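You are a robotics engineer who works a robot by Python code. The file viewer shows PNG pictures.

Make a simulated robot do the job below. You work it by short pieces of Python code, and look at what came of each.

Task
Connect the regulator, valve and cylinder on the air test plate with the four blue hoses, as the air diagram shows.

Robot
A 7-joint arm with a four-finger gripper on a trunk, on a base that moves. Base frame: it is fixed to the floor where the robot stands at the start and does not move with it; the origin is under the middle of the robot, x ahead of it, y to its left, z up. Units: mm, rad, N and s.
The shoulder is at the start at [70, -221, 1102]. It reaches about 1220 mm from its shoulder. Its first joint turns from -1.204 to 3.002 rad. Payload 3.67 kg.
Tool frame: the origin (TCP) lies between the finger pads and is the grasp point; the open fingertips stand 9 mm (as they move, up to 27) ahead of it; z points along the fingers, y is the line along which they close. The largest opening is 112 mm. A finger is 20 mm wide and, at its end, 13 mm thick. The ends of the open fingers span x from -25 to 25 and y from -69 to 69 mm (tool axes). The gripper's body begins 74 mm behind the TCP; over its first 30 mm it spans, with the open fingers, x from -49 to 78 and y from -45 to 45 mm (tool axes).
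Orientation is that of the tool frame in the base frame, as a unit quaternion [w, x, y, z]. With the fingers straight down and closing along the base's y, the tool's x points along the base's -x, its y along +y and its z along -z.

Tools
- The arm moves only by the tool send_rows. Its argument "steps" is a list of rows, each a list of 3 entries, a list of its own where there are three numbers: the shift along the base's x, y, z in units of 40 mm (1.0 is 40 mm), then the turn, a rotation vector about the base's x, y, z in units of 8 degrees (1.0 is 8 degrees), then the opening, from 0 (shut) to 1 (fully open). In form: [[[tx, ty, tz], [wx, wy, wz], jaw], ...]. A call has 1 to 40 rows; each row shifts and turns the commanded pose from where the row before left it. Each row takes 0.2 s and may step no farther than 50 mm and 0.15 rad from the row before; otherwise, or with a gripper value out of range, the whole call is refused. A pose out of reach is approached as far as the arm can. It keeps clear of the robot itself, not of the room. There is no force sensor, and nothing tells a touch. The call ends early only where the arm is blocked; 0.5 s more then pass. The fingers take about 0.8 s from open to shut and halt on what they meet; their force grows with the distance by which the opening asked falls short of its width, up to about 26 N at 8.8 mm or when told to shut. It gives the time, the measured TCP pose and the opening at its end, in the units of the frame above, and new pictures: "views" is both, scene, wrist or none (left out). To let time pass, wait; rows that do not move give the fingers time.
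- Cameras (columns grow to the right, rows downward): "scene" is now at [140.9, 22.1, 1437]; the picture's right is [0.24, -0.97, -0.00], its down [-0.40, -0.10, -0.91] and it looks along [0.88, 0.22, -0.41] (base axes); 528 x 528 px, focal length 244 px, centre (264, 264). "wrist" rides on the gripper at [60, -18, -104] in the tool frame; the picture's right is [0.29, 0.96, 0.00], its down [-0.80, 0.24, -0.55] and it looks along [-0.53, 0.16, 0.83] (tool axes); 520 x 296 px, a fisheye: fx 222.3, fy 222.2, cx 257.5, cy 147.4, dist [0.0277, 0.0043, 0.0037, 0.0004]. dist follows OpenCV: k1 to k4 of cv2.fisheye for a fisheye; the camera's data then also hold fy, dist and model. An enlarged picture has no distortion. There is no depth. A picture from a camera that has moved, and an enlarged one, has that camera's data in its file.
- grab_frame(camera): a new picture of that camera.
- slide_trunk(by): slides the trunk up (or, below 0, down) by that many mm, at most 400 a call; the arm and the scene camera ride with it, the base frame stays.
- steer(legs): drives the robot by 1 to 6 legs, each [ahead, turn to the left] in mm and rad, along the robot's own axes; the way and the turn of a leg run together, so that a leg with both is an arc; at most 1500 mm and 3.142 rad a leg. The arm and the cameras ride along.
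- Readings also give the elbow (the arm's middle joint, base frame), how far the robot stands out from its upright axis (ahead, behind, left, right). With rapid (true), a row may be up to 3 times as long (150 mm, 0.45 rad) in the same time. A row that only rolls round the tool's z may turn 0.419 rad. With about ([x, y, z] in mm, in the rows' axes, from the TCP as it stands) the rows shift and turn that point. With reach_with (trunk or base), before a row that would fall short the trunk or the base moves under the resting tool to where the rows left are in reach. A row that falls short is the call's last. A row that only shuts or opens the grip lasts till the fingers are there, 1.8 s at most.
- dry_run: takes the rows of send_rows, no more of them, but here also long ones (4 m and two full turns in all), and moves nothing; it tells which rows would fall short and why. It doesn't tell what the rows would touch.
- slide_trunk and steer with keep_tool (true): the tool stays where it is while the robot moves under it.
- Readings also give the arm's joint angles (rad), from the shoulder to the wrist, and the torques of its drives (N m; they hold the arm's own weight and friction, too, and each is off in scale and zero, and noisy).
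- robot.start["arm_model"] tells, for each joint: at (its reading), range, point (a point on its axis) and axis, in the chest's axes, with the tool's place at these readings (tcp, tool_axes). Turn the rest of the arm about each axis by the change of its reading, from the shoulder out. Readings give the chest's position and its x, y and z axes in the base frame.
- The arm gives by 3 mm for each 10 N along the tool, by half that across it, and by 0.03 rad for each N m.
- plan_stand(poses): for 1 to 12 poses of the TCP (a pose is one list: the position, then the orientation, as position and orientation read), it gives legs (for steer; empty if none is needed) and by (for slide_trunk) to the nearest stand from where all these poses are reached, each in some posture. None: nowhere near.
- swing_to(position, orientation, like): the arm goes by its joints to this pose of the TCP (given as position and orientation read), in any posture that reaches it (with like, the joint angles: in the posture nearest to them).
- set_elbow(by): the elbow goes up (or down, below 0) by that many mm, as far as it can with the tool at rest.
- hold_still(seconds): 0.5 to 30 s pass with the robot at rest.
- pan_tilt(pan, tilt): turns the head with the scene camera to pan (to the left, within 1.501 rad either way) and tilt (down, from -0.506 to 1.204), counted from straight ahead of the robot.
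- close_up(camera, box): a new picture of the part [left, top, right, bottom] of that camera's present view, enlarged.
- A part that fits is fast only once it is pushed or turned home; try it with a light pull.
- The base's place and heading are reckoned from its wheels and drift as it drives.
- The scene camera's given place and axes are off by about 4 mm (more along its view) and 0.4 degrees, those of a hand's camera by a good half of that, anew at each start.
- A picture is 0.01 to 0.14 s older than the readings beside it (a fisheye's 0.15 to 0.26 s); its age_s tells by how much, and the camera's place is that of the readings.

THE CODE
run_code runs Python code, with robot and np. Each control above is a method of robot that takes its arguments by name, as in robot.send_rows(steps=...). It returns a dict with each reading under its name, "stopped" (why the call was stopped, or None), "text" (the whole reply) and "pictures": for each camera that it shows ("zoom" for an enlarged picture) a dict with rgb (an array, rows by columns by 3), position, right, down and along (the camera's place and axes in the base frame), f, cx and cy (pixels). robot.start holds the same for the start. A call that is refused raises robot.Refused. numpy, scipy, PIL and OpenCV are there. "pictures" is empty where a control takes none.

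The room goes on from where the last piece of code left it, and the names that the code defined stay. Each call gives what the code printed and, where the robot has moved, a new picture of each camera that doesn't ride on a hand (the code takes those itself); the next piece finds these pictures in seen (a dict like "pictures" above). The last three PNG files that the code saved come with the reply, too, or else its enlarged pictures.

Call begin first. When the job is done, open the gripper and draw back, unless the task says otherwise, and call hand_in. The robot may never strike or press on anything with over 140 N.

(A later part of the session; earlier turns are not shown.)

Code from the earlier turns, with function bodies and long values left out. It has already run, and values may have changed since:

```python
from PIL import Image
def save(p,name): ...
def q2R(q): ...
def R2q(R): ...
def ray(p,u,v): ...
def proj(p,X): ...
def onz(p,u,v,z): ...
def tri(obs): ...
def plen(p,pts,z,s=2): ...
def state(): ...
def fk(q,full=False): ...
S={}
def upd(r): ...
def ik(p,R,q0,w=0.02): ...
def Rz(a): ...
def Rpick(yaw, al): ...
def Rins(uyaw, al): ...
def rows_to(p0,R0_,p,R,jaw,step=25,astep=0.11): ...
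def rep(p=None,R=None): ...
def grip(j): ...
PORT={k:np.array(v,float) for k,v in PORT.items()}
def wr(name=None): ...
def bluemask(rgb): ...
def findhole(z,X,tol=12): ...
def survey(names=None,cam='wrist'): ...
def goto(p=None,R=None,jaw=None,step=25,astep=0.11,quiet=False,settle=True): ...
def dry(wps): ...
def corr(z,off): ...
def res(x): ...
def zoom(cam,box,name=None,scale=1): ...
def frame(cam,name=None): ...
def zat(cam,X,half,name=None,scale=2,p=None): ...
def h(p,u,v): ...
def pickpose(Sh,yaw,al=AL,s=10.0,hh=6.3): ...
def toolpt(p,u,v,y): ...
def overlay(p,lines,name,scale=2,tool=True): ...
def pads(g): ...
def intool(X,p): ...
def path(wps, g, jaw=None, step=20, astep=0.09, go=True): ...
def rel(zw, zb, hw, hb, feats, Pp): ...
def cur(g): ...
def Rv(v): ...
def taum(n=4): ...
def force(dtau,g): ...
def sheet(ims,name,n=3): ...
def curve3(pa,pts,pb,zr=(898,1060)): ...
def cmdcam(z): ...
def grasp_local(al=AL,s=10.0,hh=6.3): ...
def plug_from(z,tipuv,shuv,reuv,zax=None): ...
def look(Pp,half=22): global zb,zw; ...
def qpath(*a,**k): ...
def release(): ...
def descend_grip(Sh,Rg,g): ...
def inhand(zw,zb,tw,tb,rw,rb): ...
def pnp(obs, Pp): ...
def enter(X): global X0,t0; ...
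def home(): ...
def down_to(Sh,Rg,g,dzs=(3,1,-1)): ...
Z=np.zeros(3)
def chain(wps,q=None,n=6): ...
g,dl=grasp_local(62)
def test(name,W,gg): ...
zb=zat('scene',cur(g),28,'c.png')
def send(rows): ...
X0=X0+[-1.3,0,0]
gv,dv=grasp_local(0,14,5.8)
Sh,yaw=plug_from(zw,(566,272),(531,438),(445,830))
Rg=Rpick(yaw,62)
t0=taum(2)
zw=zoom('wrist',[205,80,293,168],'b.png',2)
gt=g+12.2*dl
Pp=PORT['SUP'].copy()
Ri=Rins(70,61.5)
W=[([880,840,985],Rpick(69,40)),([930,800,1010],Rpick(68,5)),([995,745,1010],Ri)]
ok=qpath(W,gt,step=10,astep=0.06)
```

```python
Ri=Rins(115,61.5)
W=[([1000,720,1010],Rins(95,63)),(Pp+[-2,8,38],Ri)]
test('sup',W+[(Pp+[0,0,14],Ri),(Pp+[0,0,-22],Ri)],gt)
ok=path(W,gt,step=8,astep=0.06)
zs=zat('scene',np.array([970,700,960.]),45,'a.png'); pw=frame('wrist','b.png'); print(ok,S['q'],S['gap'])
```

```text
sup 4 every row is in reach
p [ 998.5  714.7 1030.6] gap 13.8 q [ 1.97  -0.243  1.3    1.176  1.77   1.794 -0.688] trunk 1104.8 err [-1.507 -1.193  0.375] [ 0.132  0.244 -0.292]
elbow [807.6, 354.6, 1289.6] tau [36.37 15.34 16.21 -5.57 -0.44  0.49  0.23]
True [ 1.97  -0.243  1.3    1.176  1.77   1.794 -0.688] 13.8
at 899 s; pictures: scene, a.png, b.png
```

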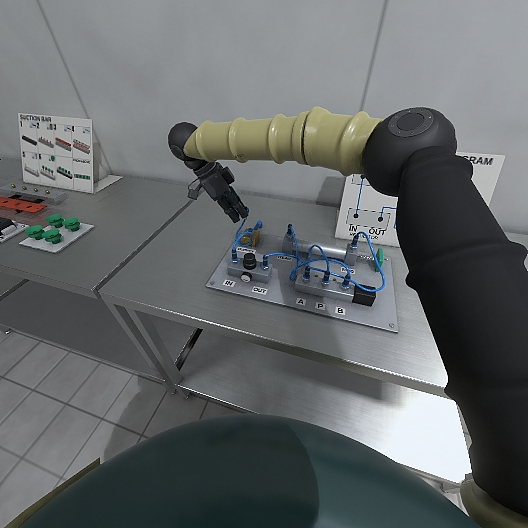

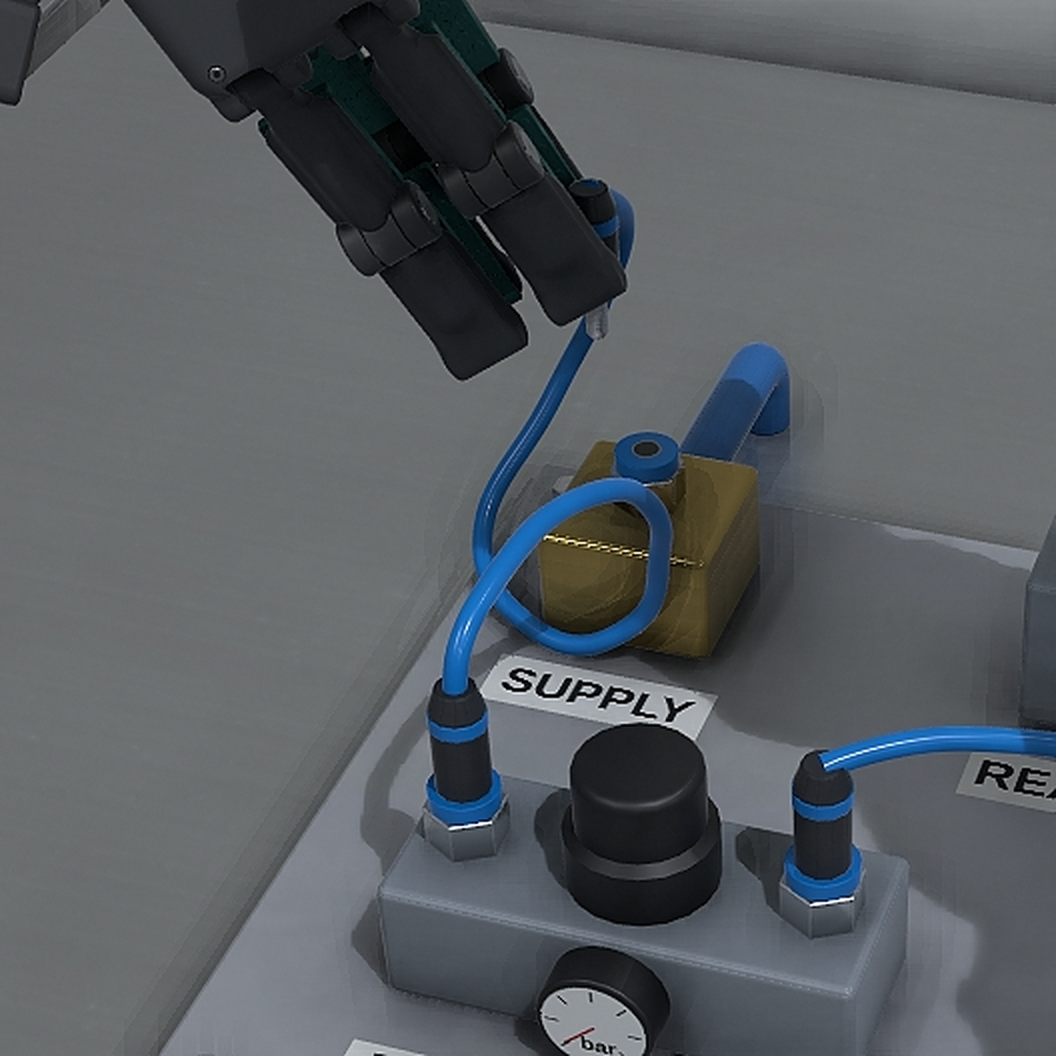

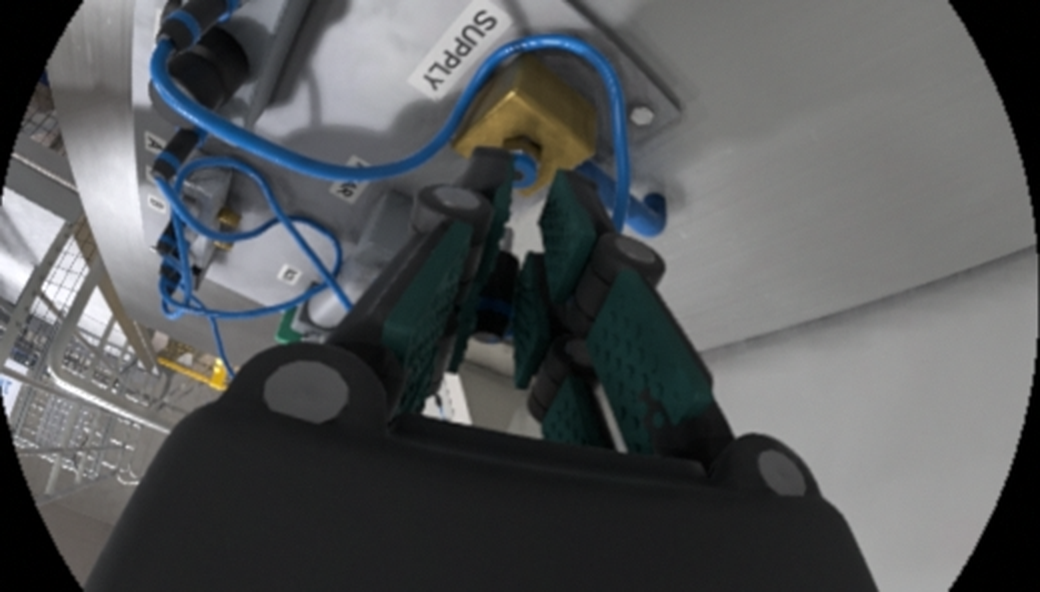

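```python
qpath([(Pp+[0,0,13],Ri)],gt,step=5); robot.hold_still(seconds=0.5)
look(Pp,16); print(S['p']-S['pc'],S['gap'],S['q'])
```

```text
[-1.207  1.007 -0.925] 13.8 [ 1.944 -0.234  1.279  1.197  1.754  1.768 -0.672]
at 901 s; pictures: scene, b.png, c.png
```

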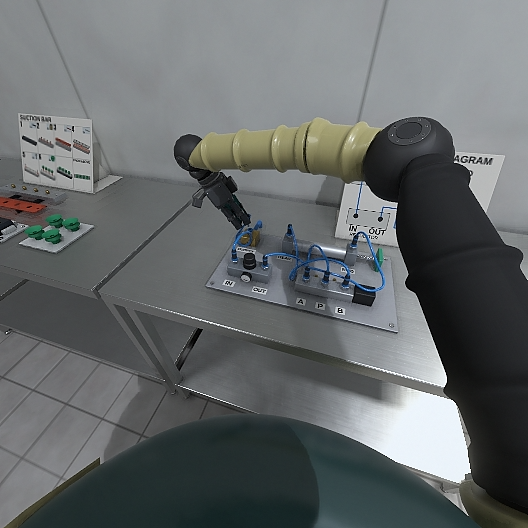

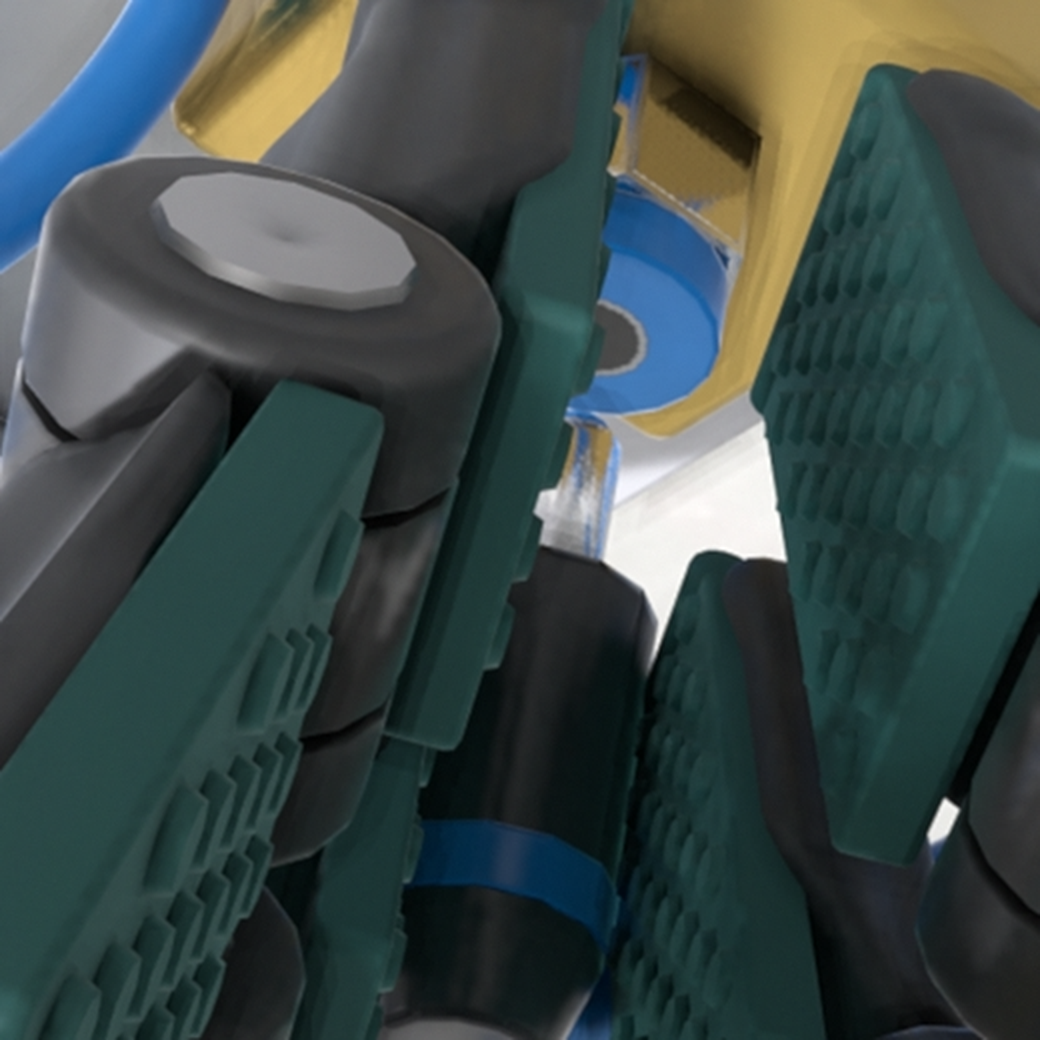

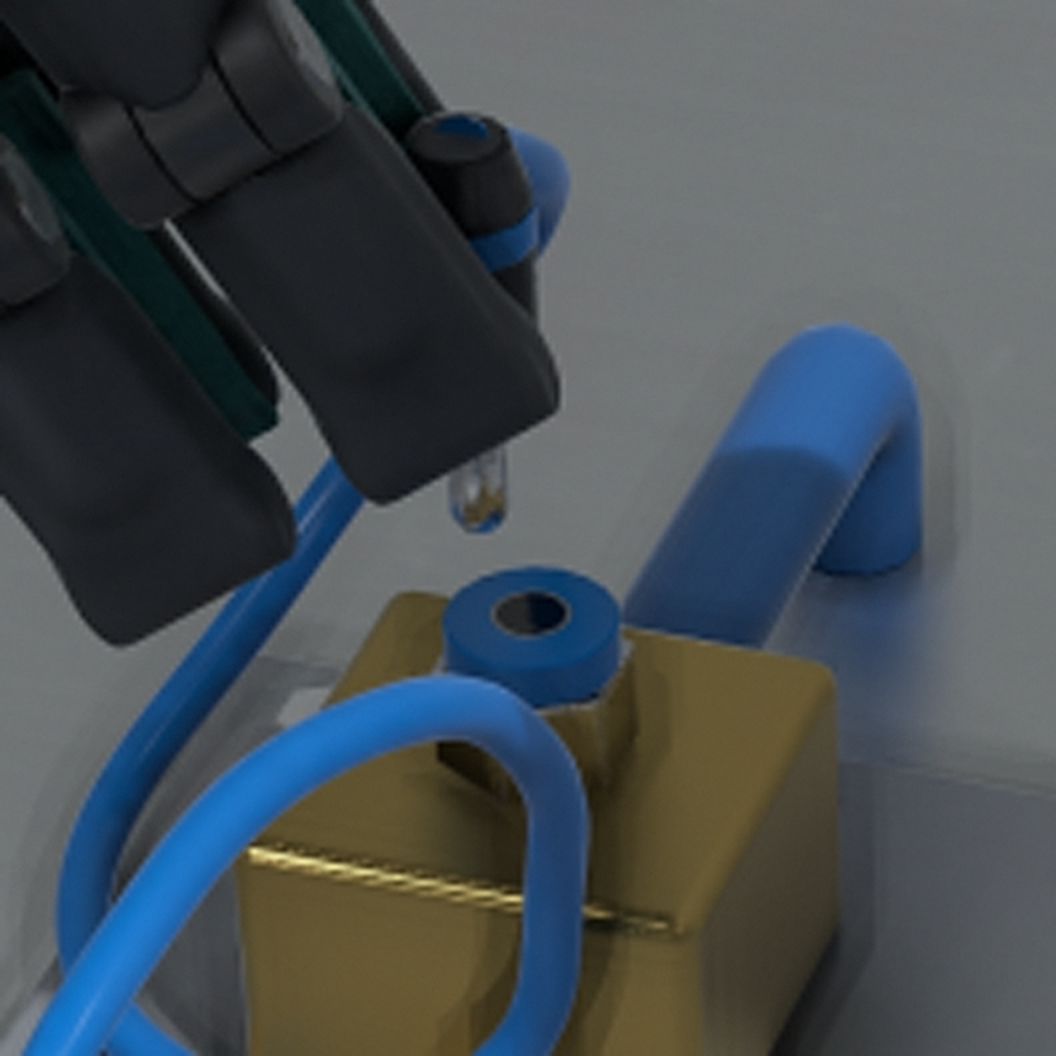

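```python
o_,cams=rel(zw,zb,(597,337),(531,613),[((579,450),(479,505))],Pp)
qpath([(cur(gt)-o_[0]+[0,0,6.5],Ri)],gt,step=2); robot.hold_still(seconds=0.5)
look(Pp,16); print(S['p']-S['pc'],cur(gt))
```

```text
cam shift [-1.358  1.374 -2.326]
cam shift [ 0.04  -0.001  0.054]
feature - hole [-2.28   4.276 13.316] [0.29, 0.29]
[-2.387  0.683 -1.31 ] [1018.733  678.791  964.62 ]
at 904 s; pictures: scene, b.png, c.png
```

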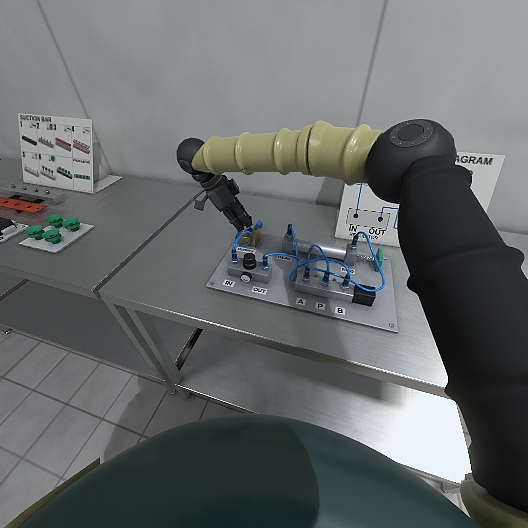

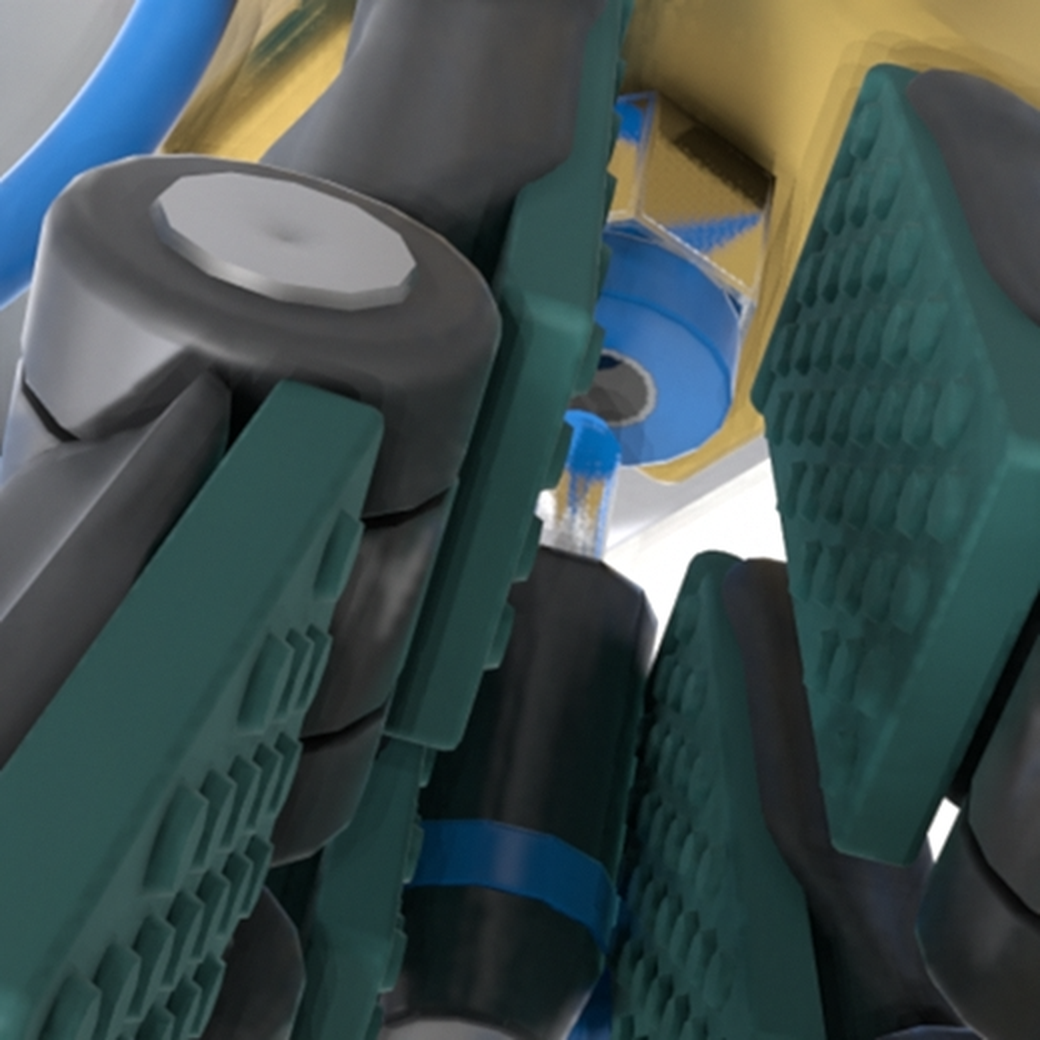

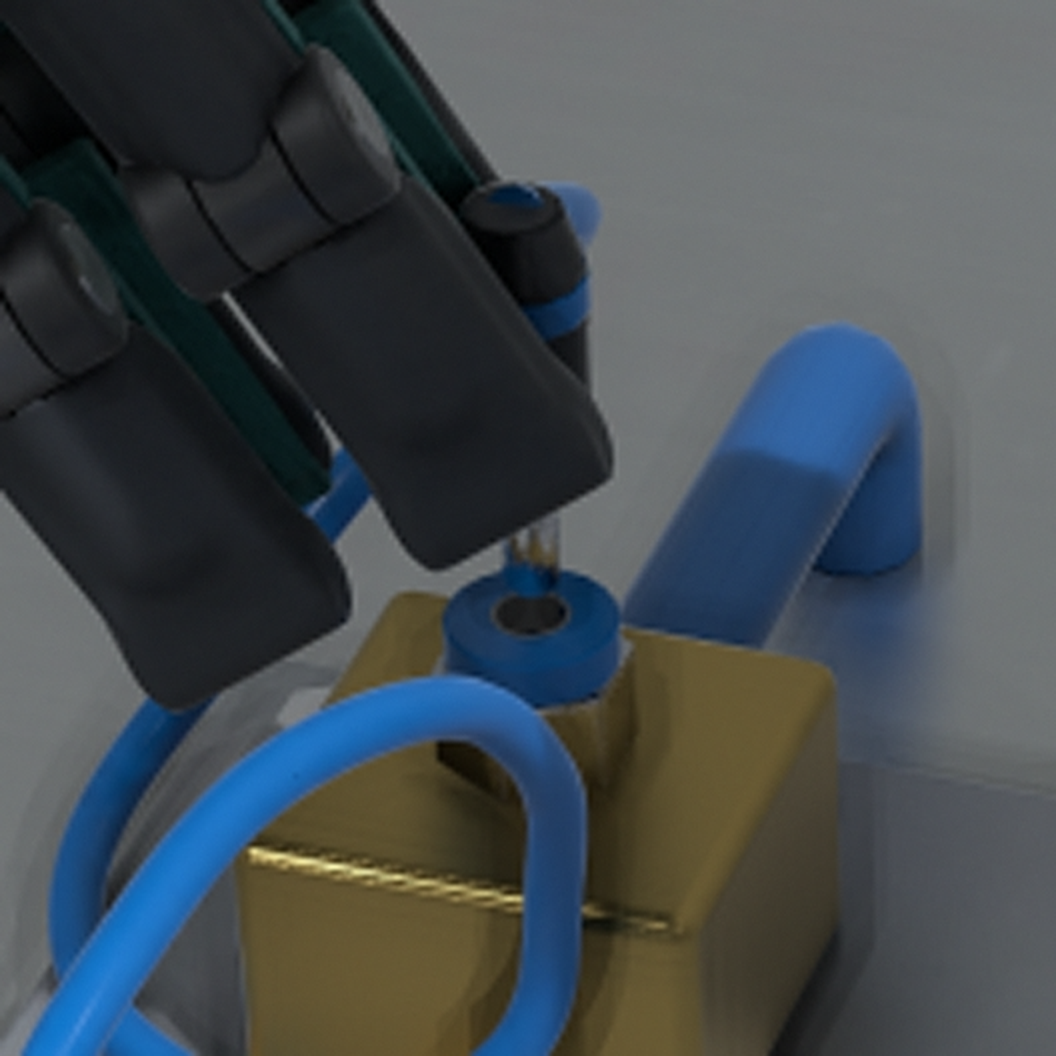

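```python
o_,cams=rel(zw,zb,(603,388),(531,613),[((579,450),(531,569))],Pp)
if enter(cur(gt)-o_[0]+[0,0,5.8]): home()
look(Pp,16)
```

```text
cam shift [-1.537  0.866 -1.996]
cam shift [ 0.047 -0.023  0.051]
feature - hole [-0.569 -0.323  5.494] [0.26, 0.26]
-6 F [-0.082  0.254 -0.002] [-0.457  0.159 -0.916]
-9 F [-3.378  1.593  2.586] [-1.757  1.059 -0.216]
-12 F [-2.933 -0.6    2.44 ] [-1.457  0.159 -0.316]
-16 F [-2.59  -0.514  6.265] z 984.8 gap 13.8
-20 F [-1.916 -0.722 10.276] z 981.9 gap 13.8
-23 F [-2.26   0.953  8.813] z 979.1 gap 13.8
-26 F [-1.35   1.883 11.831] z 977.9 gap 13.8
-28 F [-0.926 -0.738 15.168] z 977.7 gap 13.8
-19.1 F [-1.413  2.093 -2.658] z 978.3 gap 13.8
-28 F [-0.551 -0.721 15.3  ] z 977.7 gap 13.8
at 928 s; pictures: scene, a.png, b.png, c.png
```

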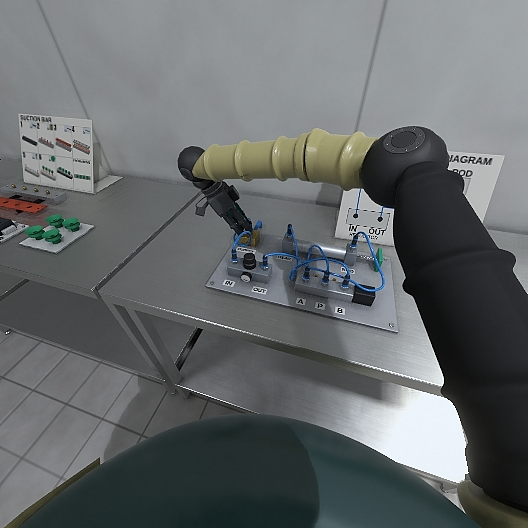

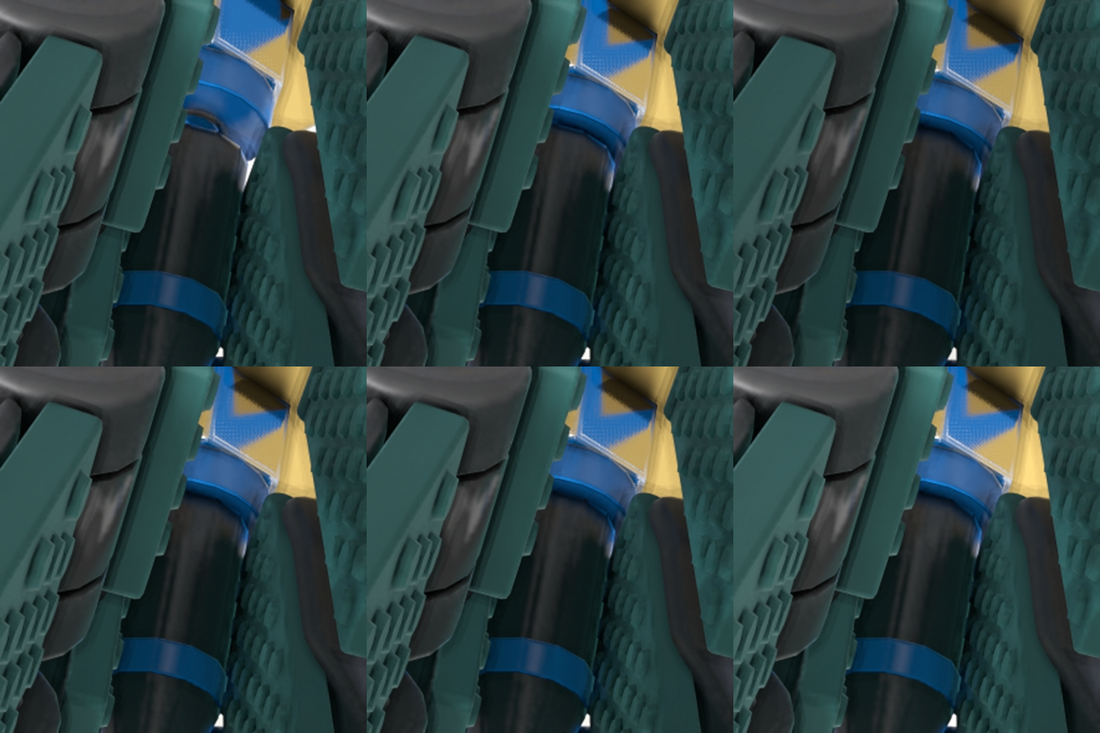

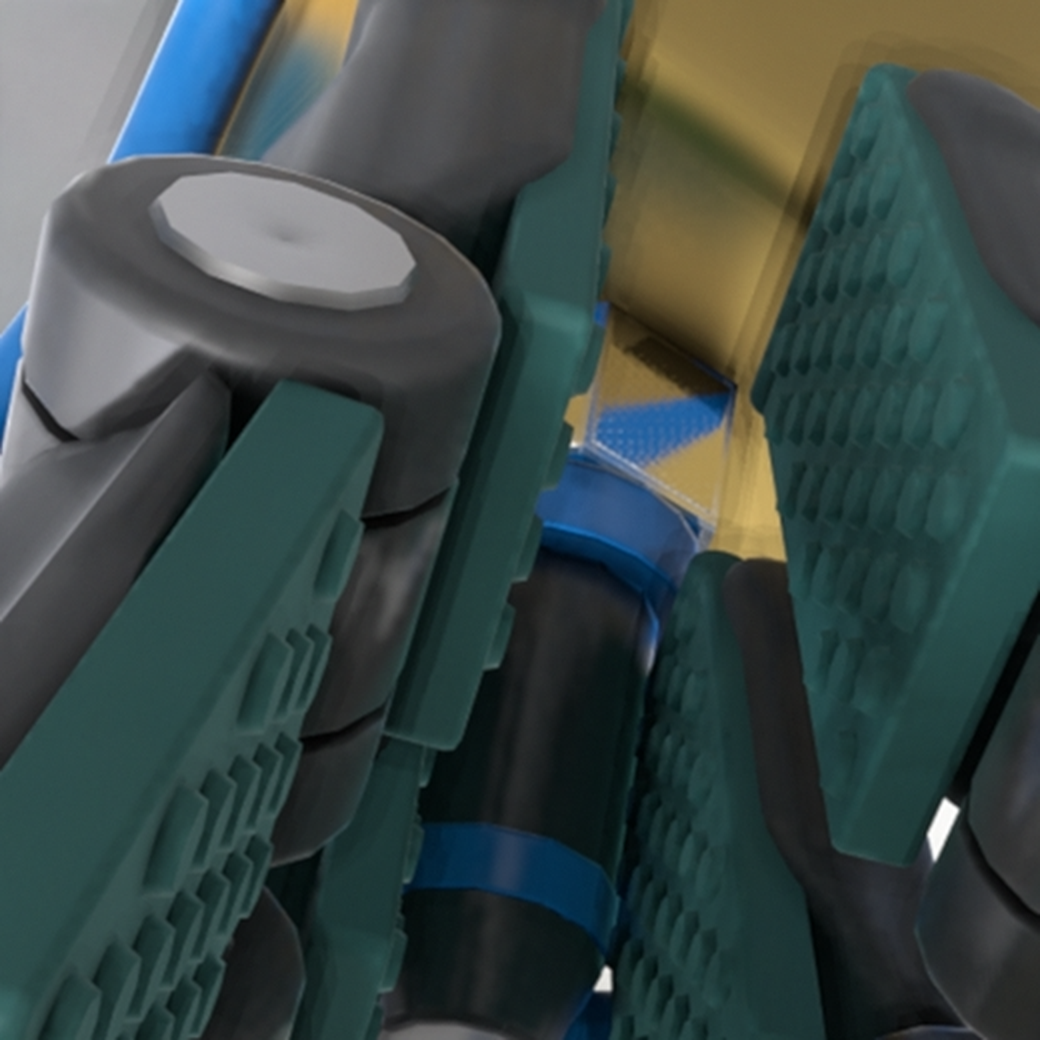

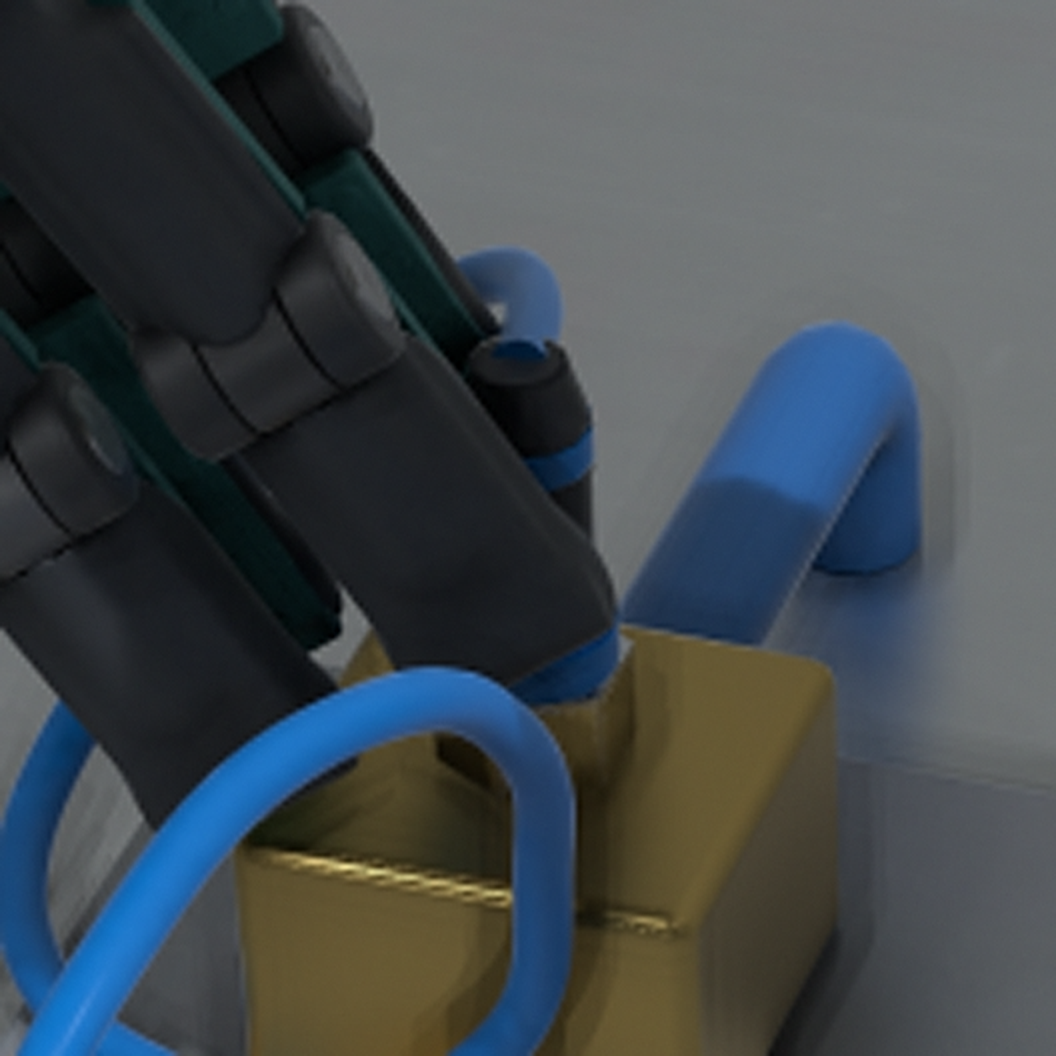

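```python
for dz in (-17.5,-31):
    qpath([(X0+[0,0,dz],Ri)],gt,step=1.5); print(dz,force(taum(3)-t0,gt),S['p'][2])
qpath([(X0+[0,0,-22.5],Ri)],gt,step=1.5)
grip(0.2)
goto(S['pc']-S['Rc'][:,2]*25+S['Rc'][:,0]*8,step=6,quiet=True); goto(S['pc']+[-15,5,70],step=12,quiet=True)
ok=qpath([([900,680,1160],Rpick(150,-25))],Z,jaw=0.4,step=20); print(ok)
zs=zat('scene',np.array([940,660,960.]),50,'a.png'); pw=frame('wrist','b.png')
```

```text
-17.5 [-4.313  1.122 -5.111] 978.4
-31 [-0.654 -0.529 19.251] 975.9
gap 22.7
True
at 941 s; pictures: scene, a.png, b.png
```

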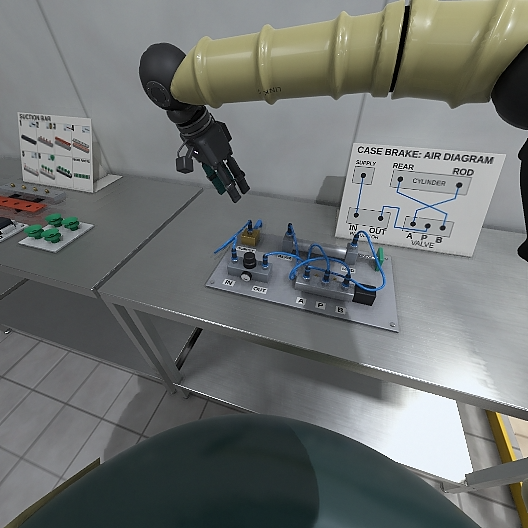

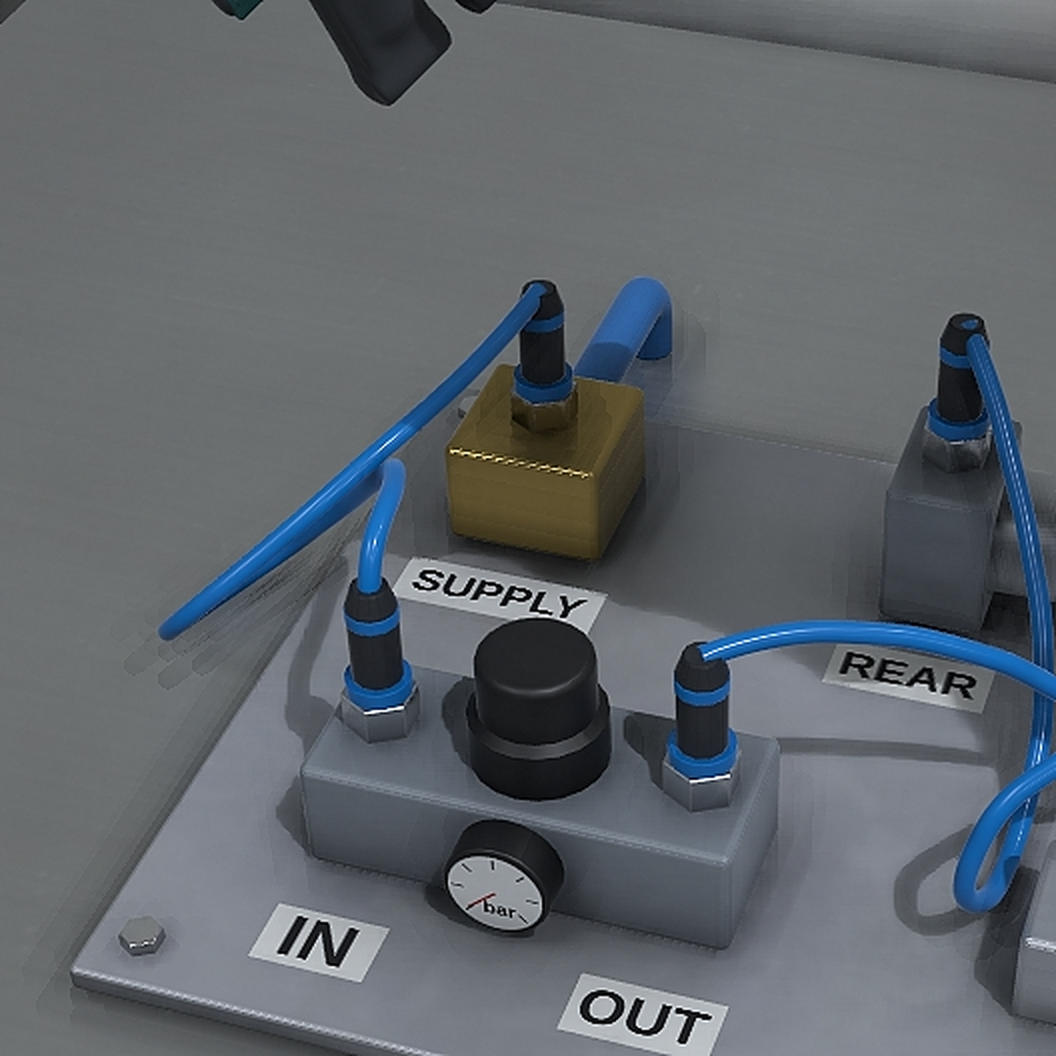

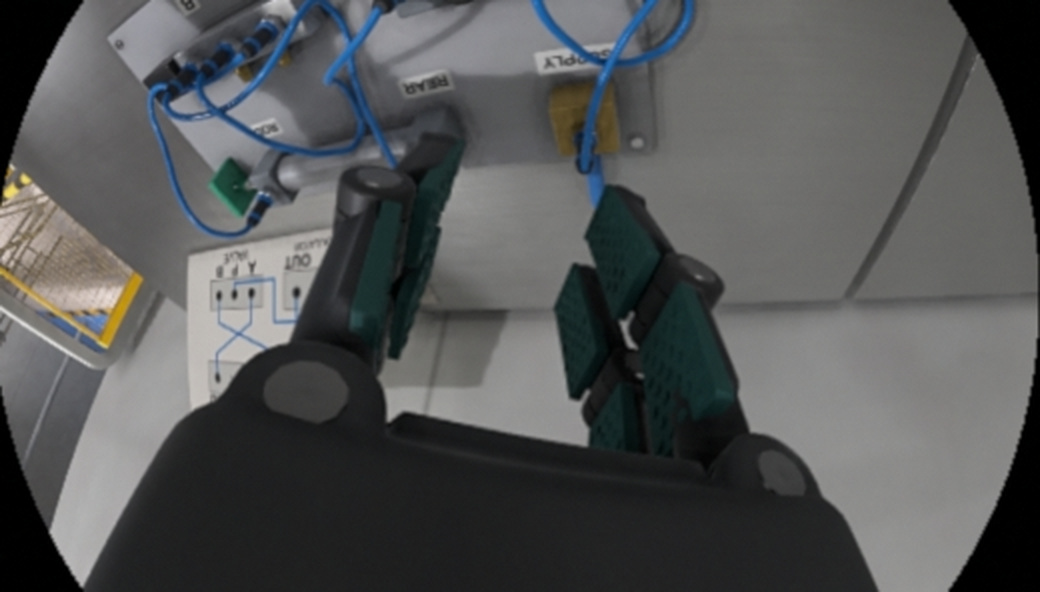

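```python
Rl=Rpick(180,-45)
W=[([790,630,1120],Rpick(180,-30)),([765,620,1010],Rl)]
test('low',W+[([765,410,1010],Rl)],Z)
ims=[]
def shot(n,half=18):
    z=zat('wrist',PORT[n]+[0,0,8],half); im=np.ascontiguousarray(z['rgb'][::-1,::-1]).copy()
    import cv2; cv2.putText(im,n,(8,40),cv2.FONT_HERSHEY_SIMPLEX,1.3,(255,60,60),3); ims.append(im)
ok=qpath(W,Z,jaw=0.9,step=20); robot.hold_still(seconds=0.5)
for n in ('IN','OUT'): shot(n,22)
for n in ('SUP','REAR'): shot(n,14)
frame('wrist','b.png')
ok=qpath([([765,410,1010],Rl)],Z,step=20); robot.hold_still(seconds=0.5)
for n in ('A','P','B'): shot(n,22)
shot('ROD',14)
frame('wrist','c.png')
M=np.vstack([np.hstack(ims[:4]),np.hstack(ims[4:])]); Image.fromarray(M).resize((1560,780),Image.LANCZOS).save('a.png')
```

```text
low 3 would fall short: row 3 (row 3: joint 4 at its end (1 is at the shoulder); short by 54.0 mm and 0.0 rad; the last pose is in reach with the trunk moved by -150.
t: 947.2
position: [766.4, 463.5, 1009.6]
orientation: [0.383, 0.0, 0.924, -0.001]
finger_gap: 101.2
joint angles: [2.211, 0.319, 1.26, 2.512, 1.203, 1.48, -0.909]
joint torques: [25.49, 4.21, 13.59, -4.44, -0.74, 0.63, 0.32]
elbow: [758.7, 67.7, 1393.6]
out of reach, approached as far as the arm can: row 9 (row 9: joint 4 at its end (1 is at the shoulder); short by 16.0 mm and 0.0 rad)
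joints allow a turn about the tool's z of: [4.189, -2.269]
trunk travel left (down, up): [-550.0, 290.0]
robot x, y, heading: [278.4, 417.3, -0.001]
stands out: [576.0, 280.0, 300.0, 445.0]
chest position: [276.2, 417.7, 1101.1]
chest axes: [[1.0, 0.0009, -0.0003], [-0.0009, 1.0, -0.0001], [0.0003, 0.0001, 1.0]]
head pan, tilt: [0.3, 0.749]
p [ 766.4  463.5 1009.6] gap 101.2 q [ 2.211  0.319  1.26   2.512  1.203  1.48  -0.909] trunk 1101.1 err [ 1.4 53.5 -0.4] [-0.106 -0.028 -0.044]
elbow [758.7, 67.7, 1393.6] tau [25.49  4.21 13.59 -4.44 -0.74  0.63  0.32]
at 948 s; pictures: scene, b.png, c.png, a.png
```

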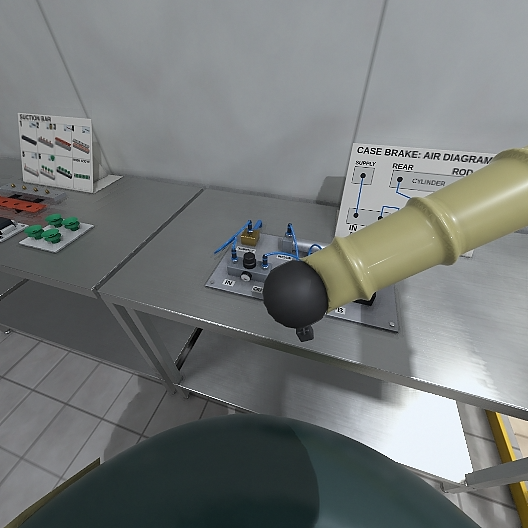

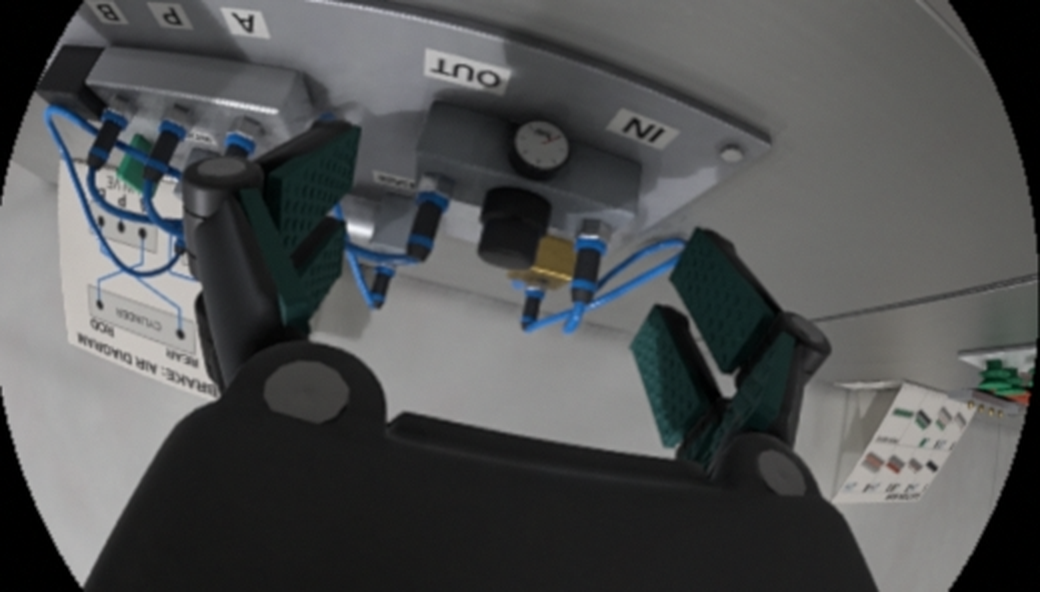

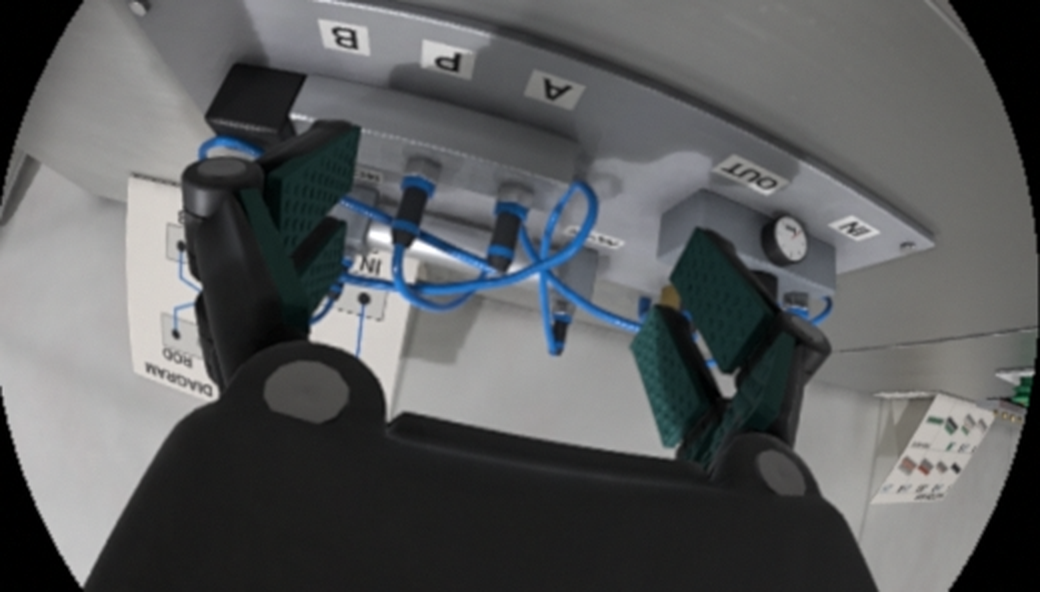

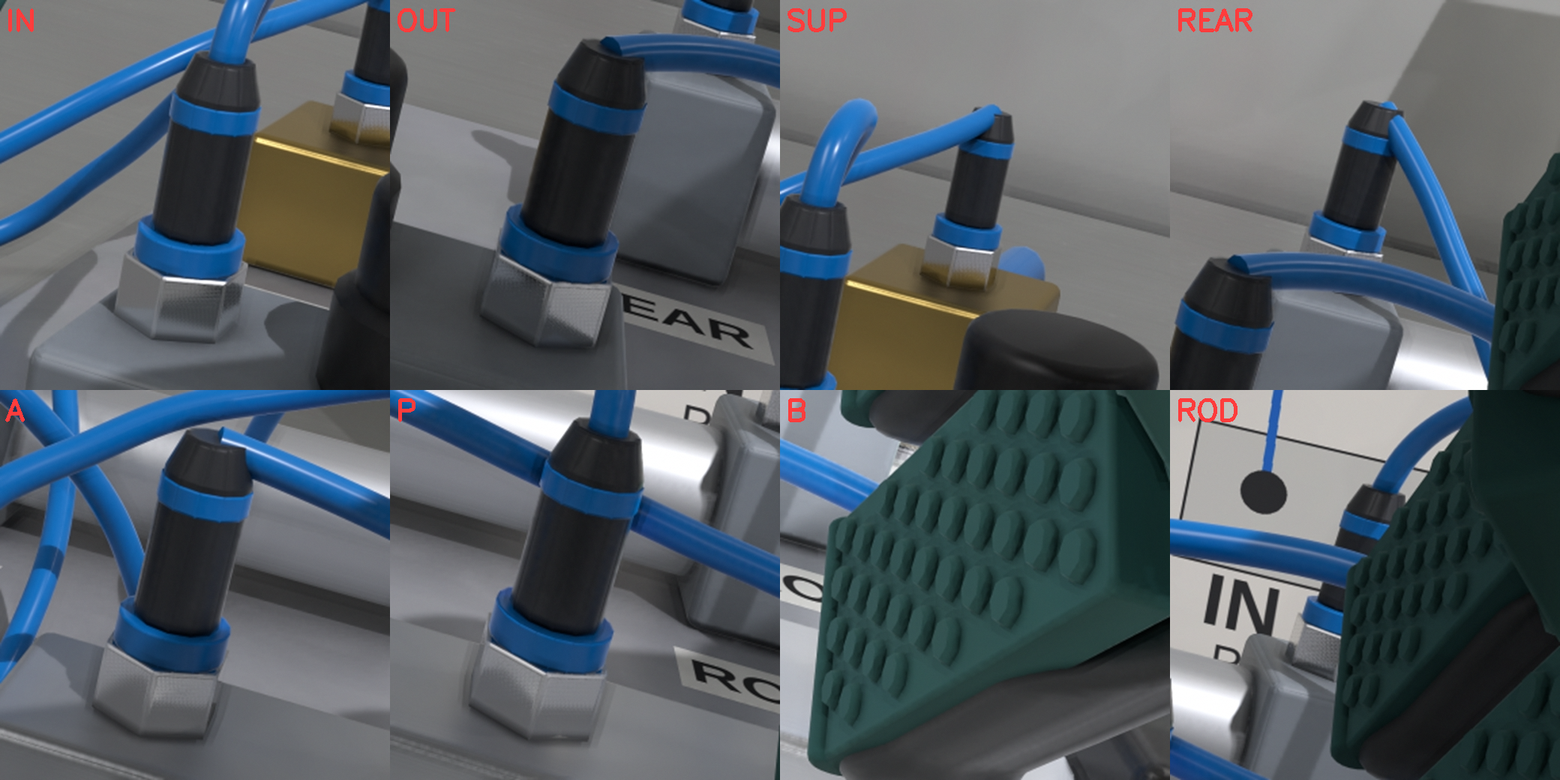

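```python
ims=[]
ok=qpath([([775,440,1015],Rpick(155,-45))],Z,step=15); robot.hold_still(seconds=0.5)
shot('B',22); shot('ROD',14)
Image.fromarray(np.hstack(ims)).save('b.png')
ok=qpath([([775,440,1130],Rpick(155,-25)),([760,150,1180],Rpick(150,0)),([720,-60,1180],Rpick(130,0))],Z,jaw=1.0,step=25); print(ok,S['gap'])
robot.pan_tilt(pan=0,tilt=0.7); robot.hold_still(seconds=3)
zs=zoom('scene',[135,135,400,335],'a.png',2); zs2=zoom('scene',[200,215,330,325],'c.png',2)
```

```text
t: 956.4
position: [723.0, -51.2, 1180.6]
orientation: [-0.001, 0.416, 0.909, -0.001]
finger_gap: 111.9
joint angles: [2.958, 1.45, 0.81, 2.15, 2.049, 2.009, -1.536]
joint torques: [10.95, -39.04, 16.48, -3.27, 0.36, -0.12, 0.11]
elbow: [388.7, -319.7, 1186.0]
out of reach, approached as far as the arm can: row 26 (row 26: joint 1, 6 at its end (1 is at the shoulder); short by 11.0 mm and 0.017 rad)
joints allow a turn about the tool's z of: [4.538, -1.396]
trunk travel left (down, up): [-550.0, 290.0]
robot x, y, heading: [278.4, 417.3, -0.003]
stands out: [520.0, 280.0, 300.0, 822.0]
chest position: [277.4, 416.8, 1102.3]
chest axes: [[1.0, 0.0007, -0.0002], [-0.0007, 1.0, 0.0008], [0.0002, -0.0008, 1.0]]
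head pan, tilt: [0.3, 0.749]
p [ 723.   -51.2 1180.6] gap 111.9 q [ 2.958  1.45   0.81   2.15   2.049  2.009 -1.536] trunk 1102.3 err [3.  8.8 0.6] [-0.055  0.152  0.818]
elbow [388.7, -319.7, 1186.0] tau [ 10.95 -39.04  16.48  -3.27   0.36  -0.12   0.11]

False 111.9
at 961 s; pictures: scene, b.png, a.png, c.png
```

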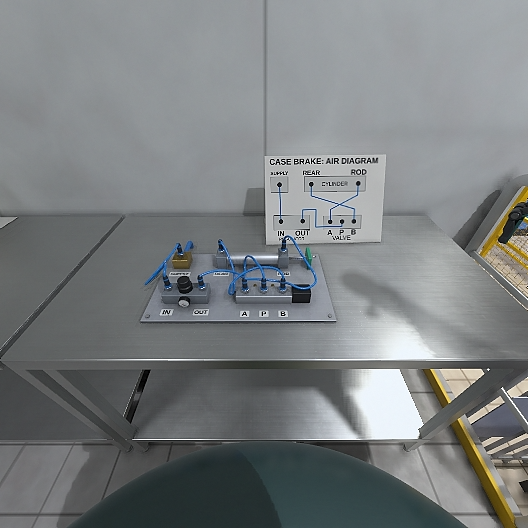

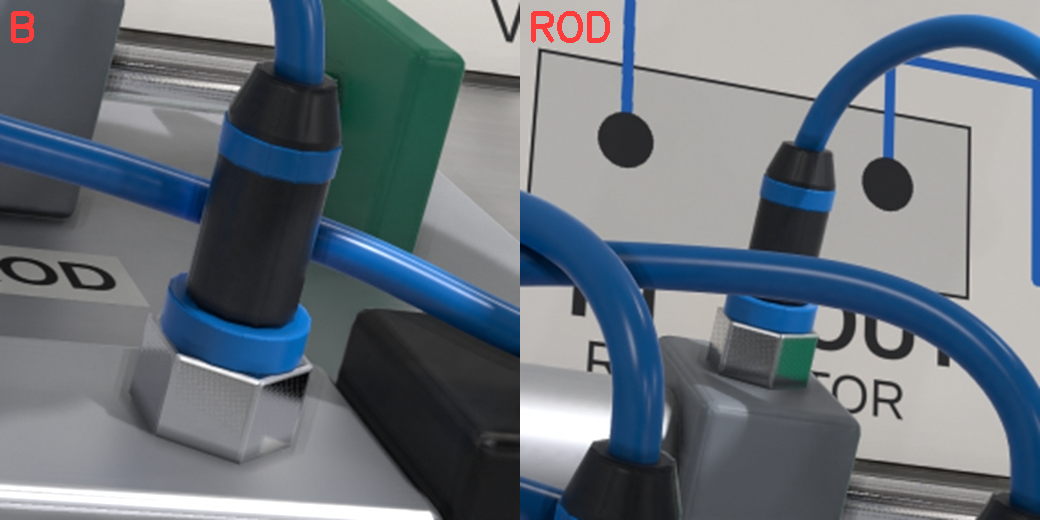

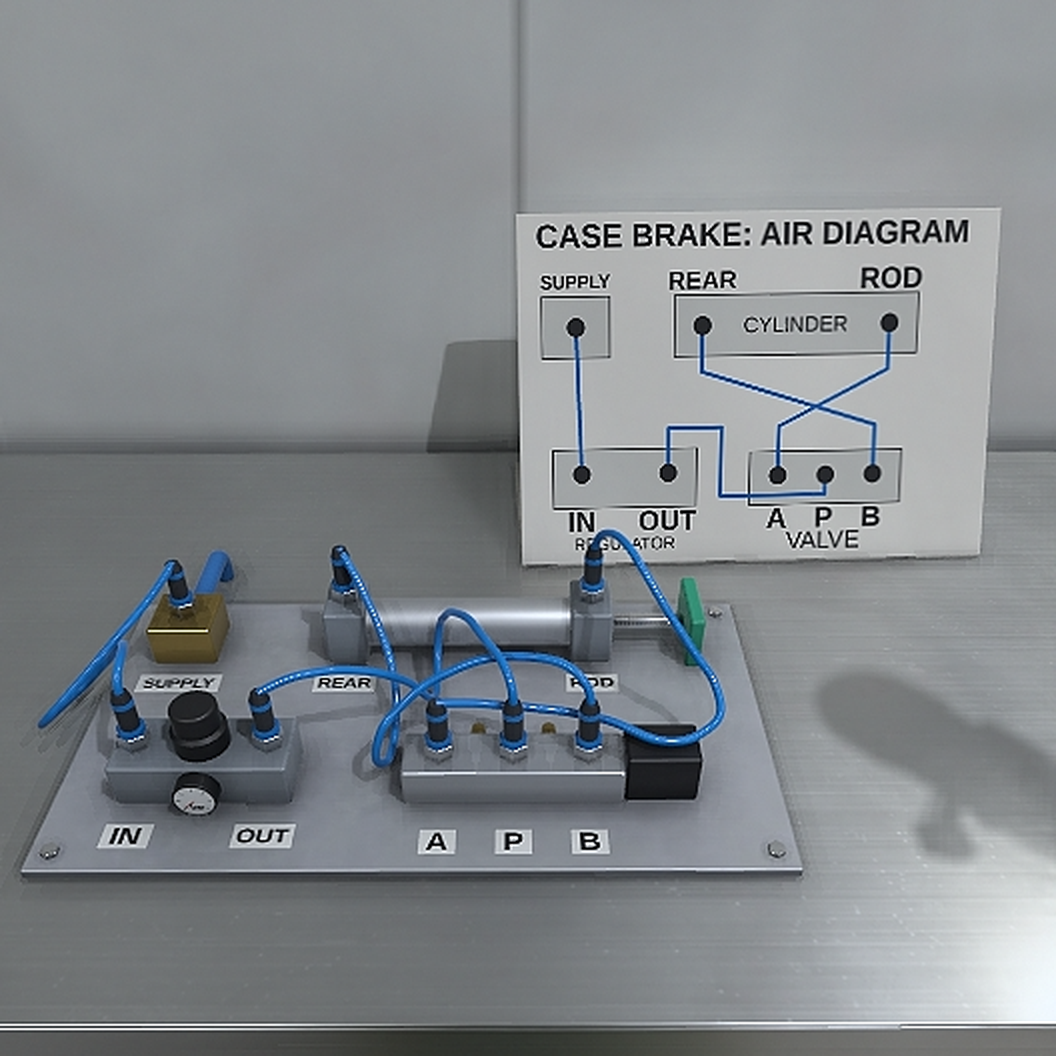

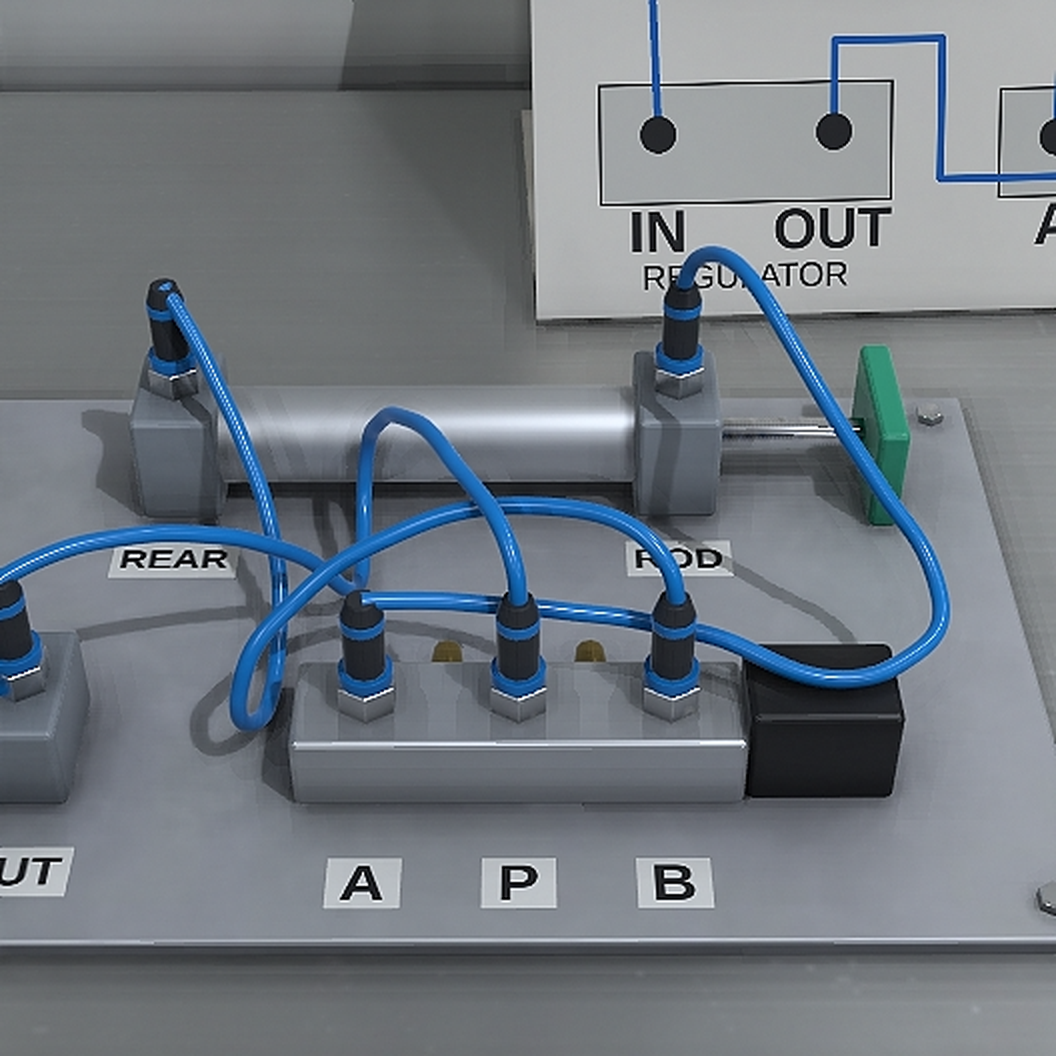

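Request:
hand_in()

```text
Handed in.
```

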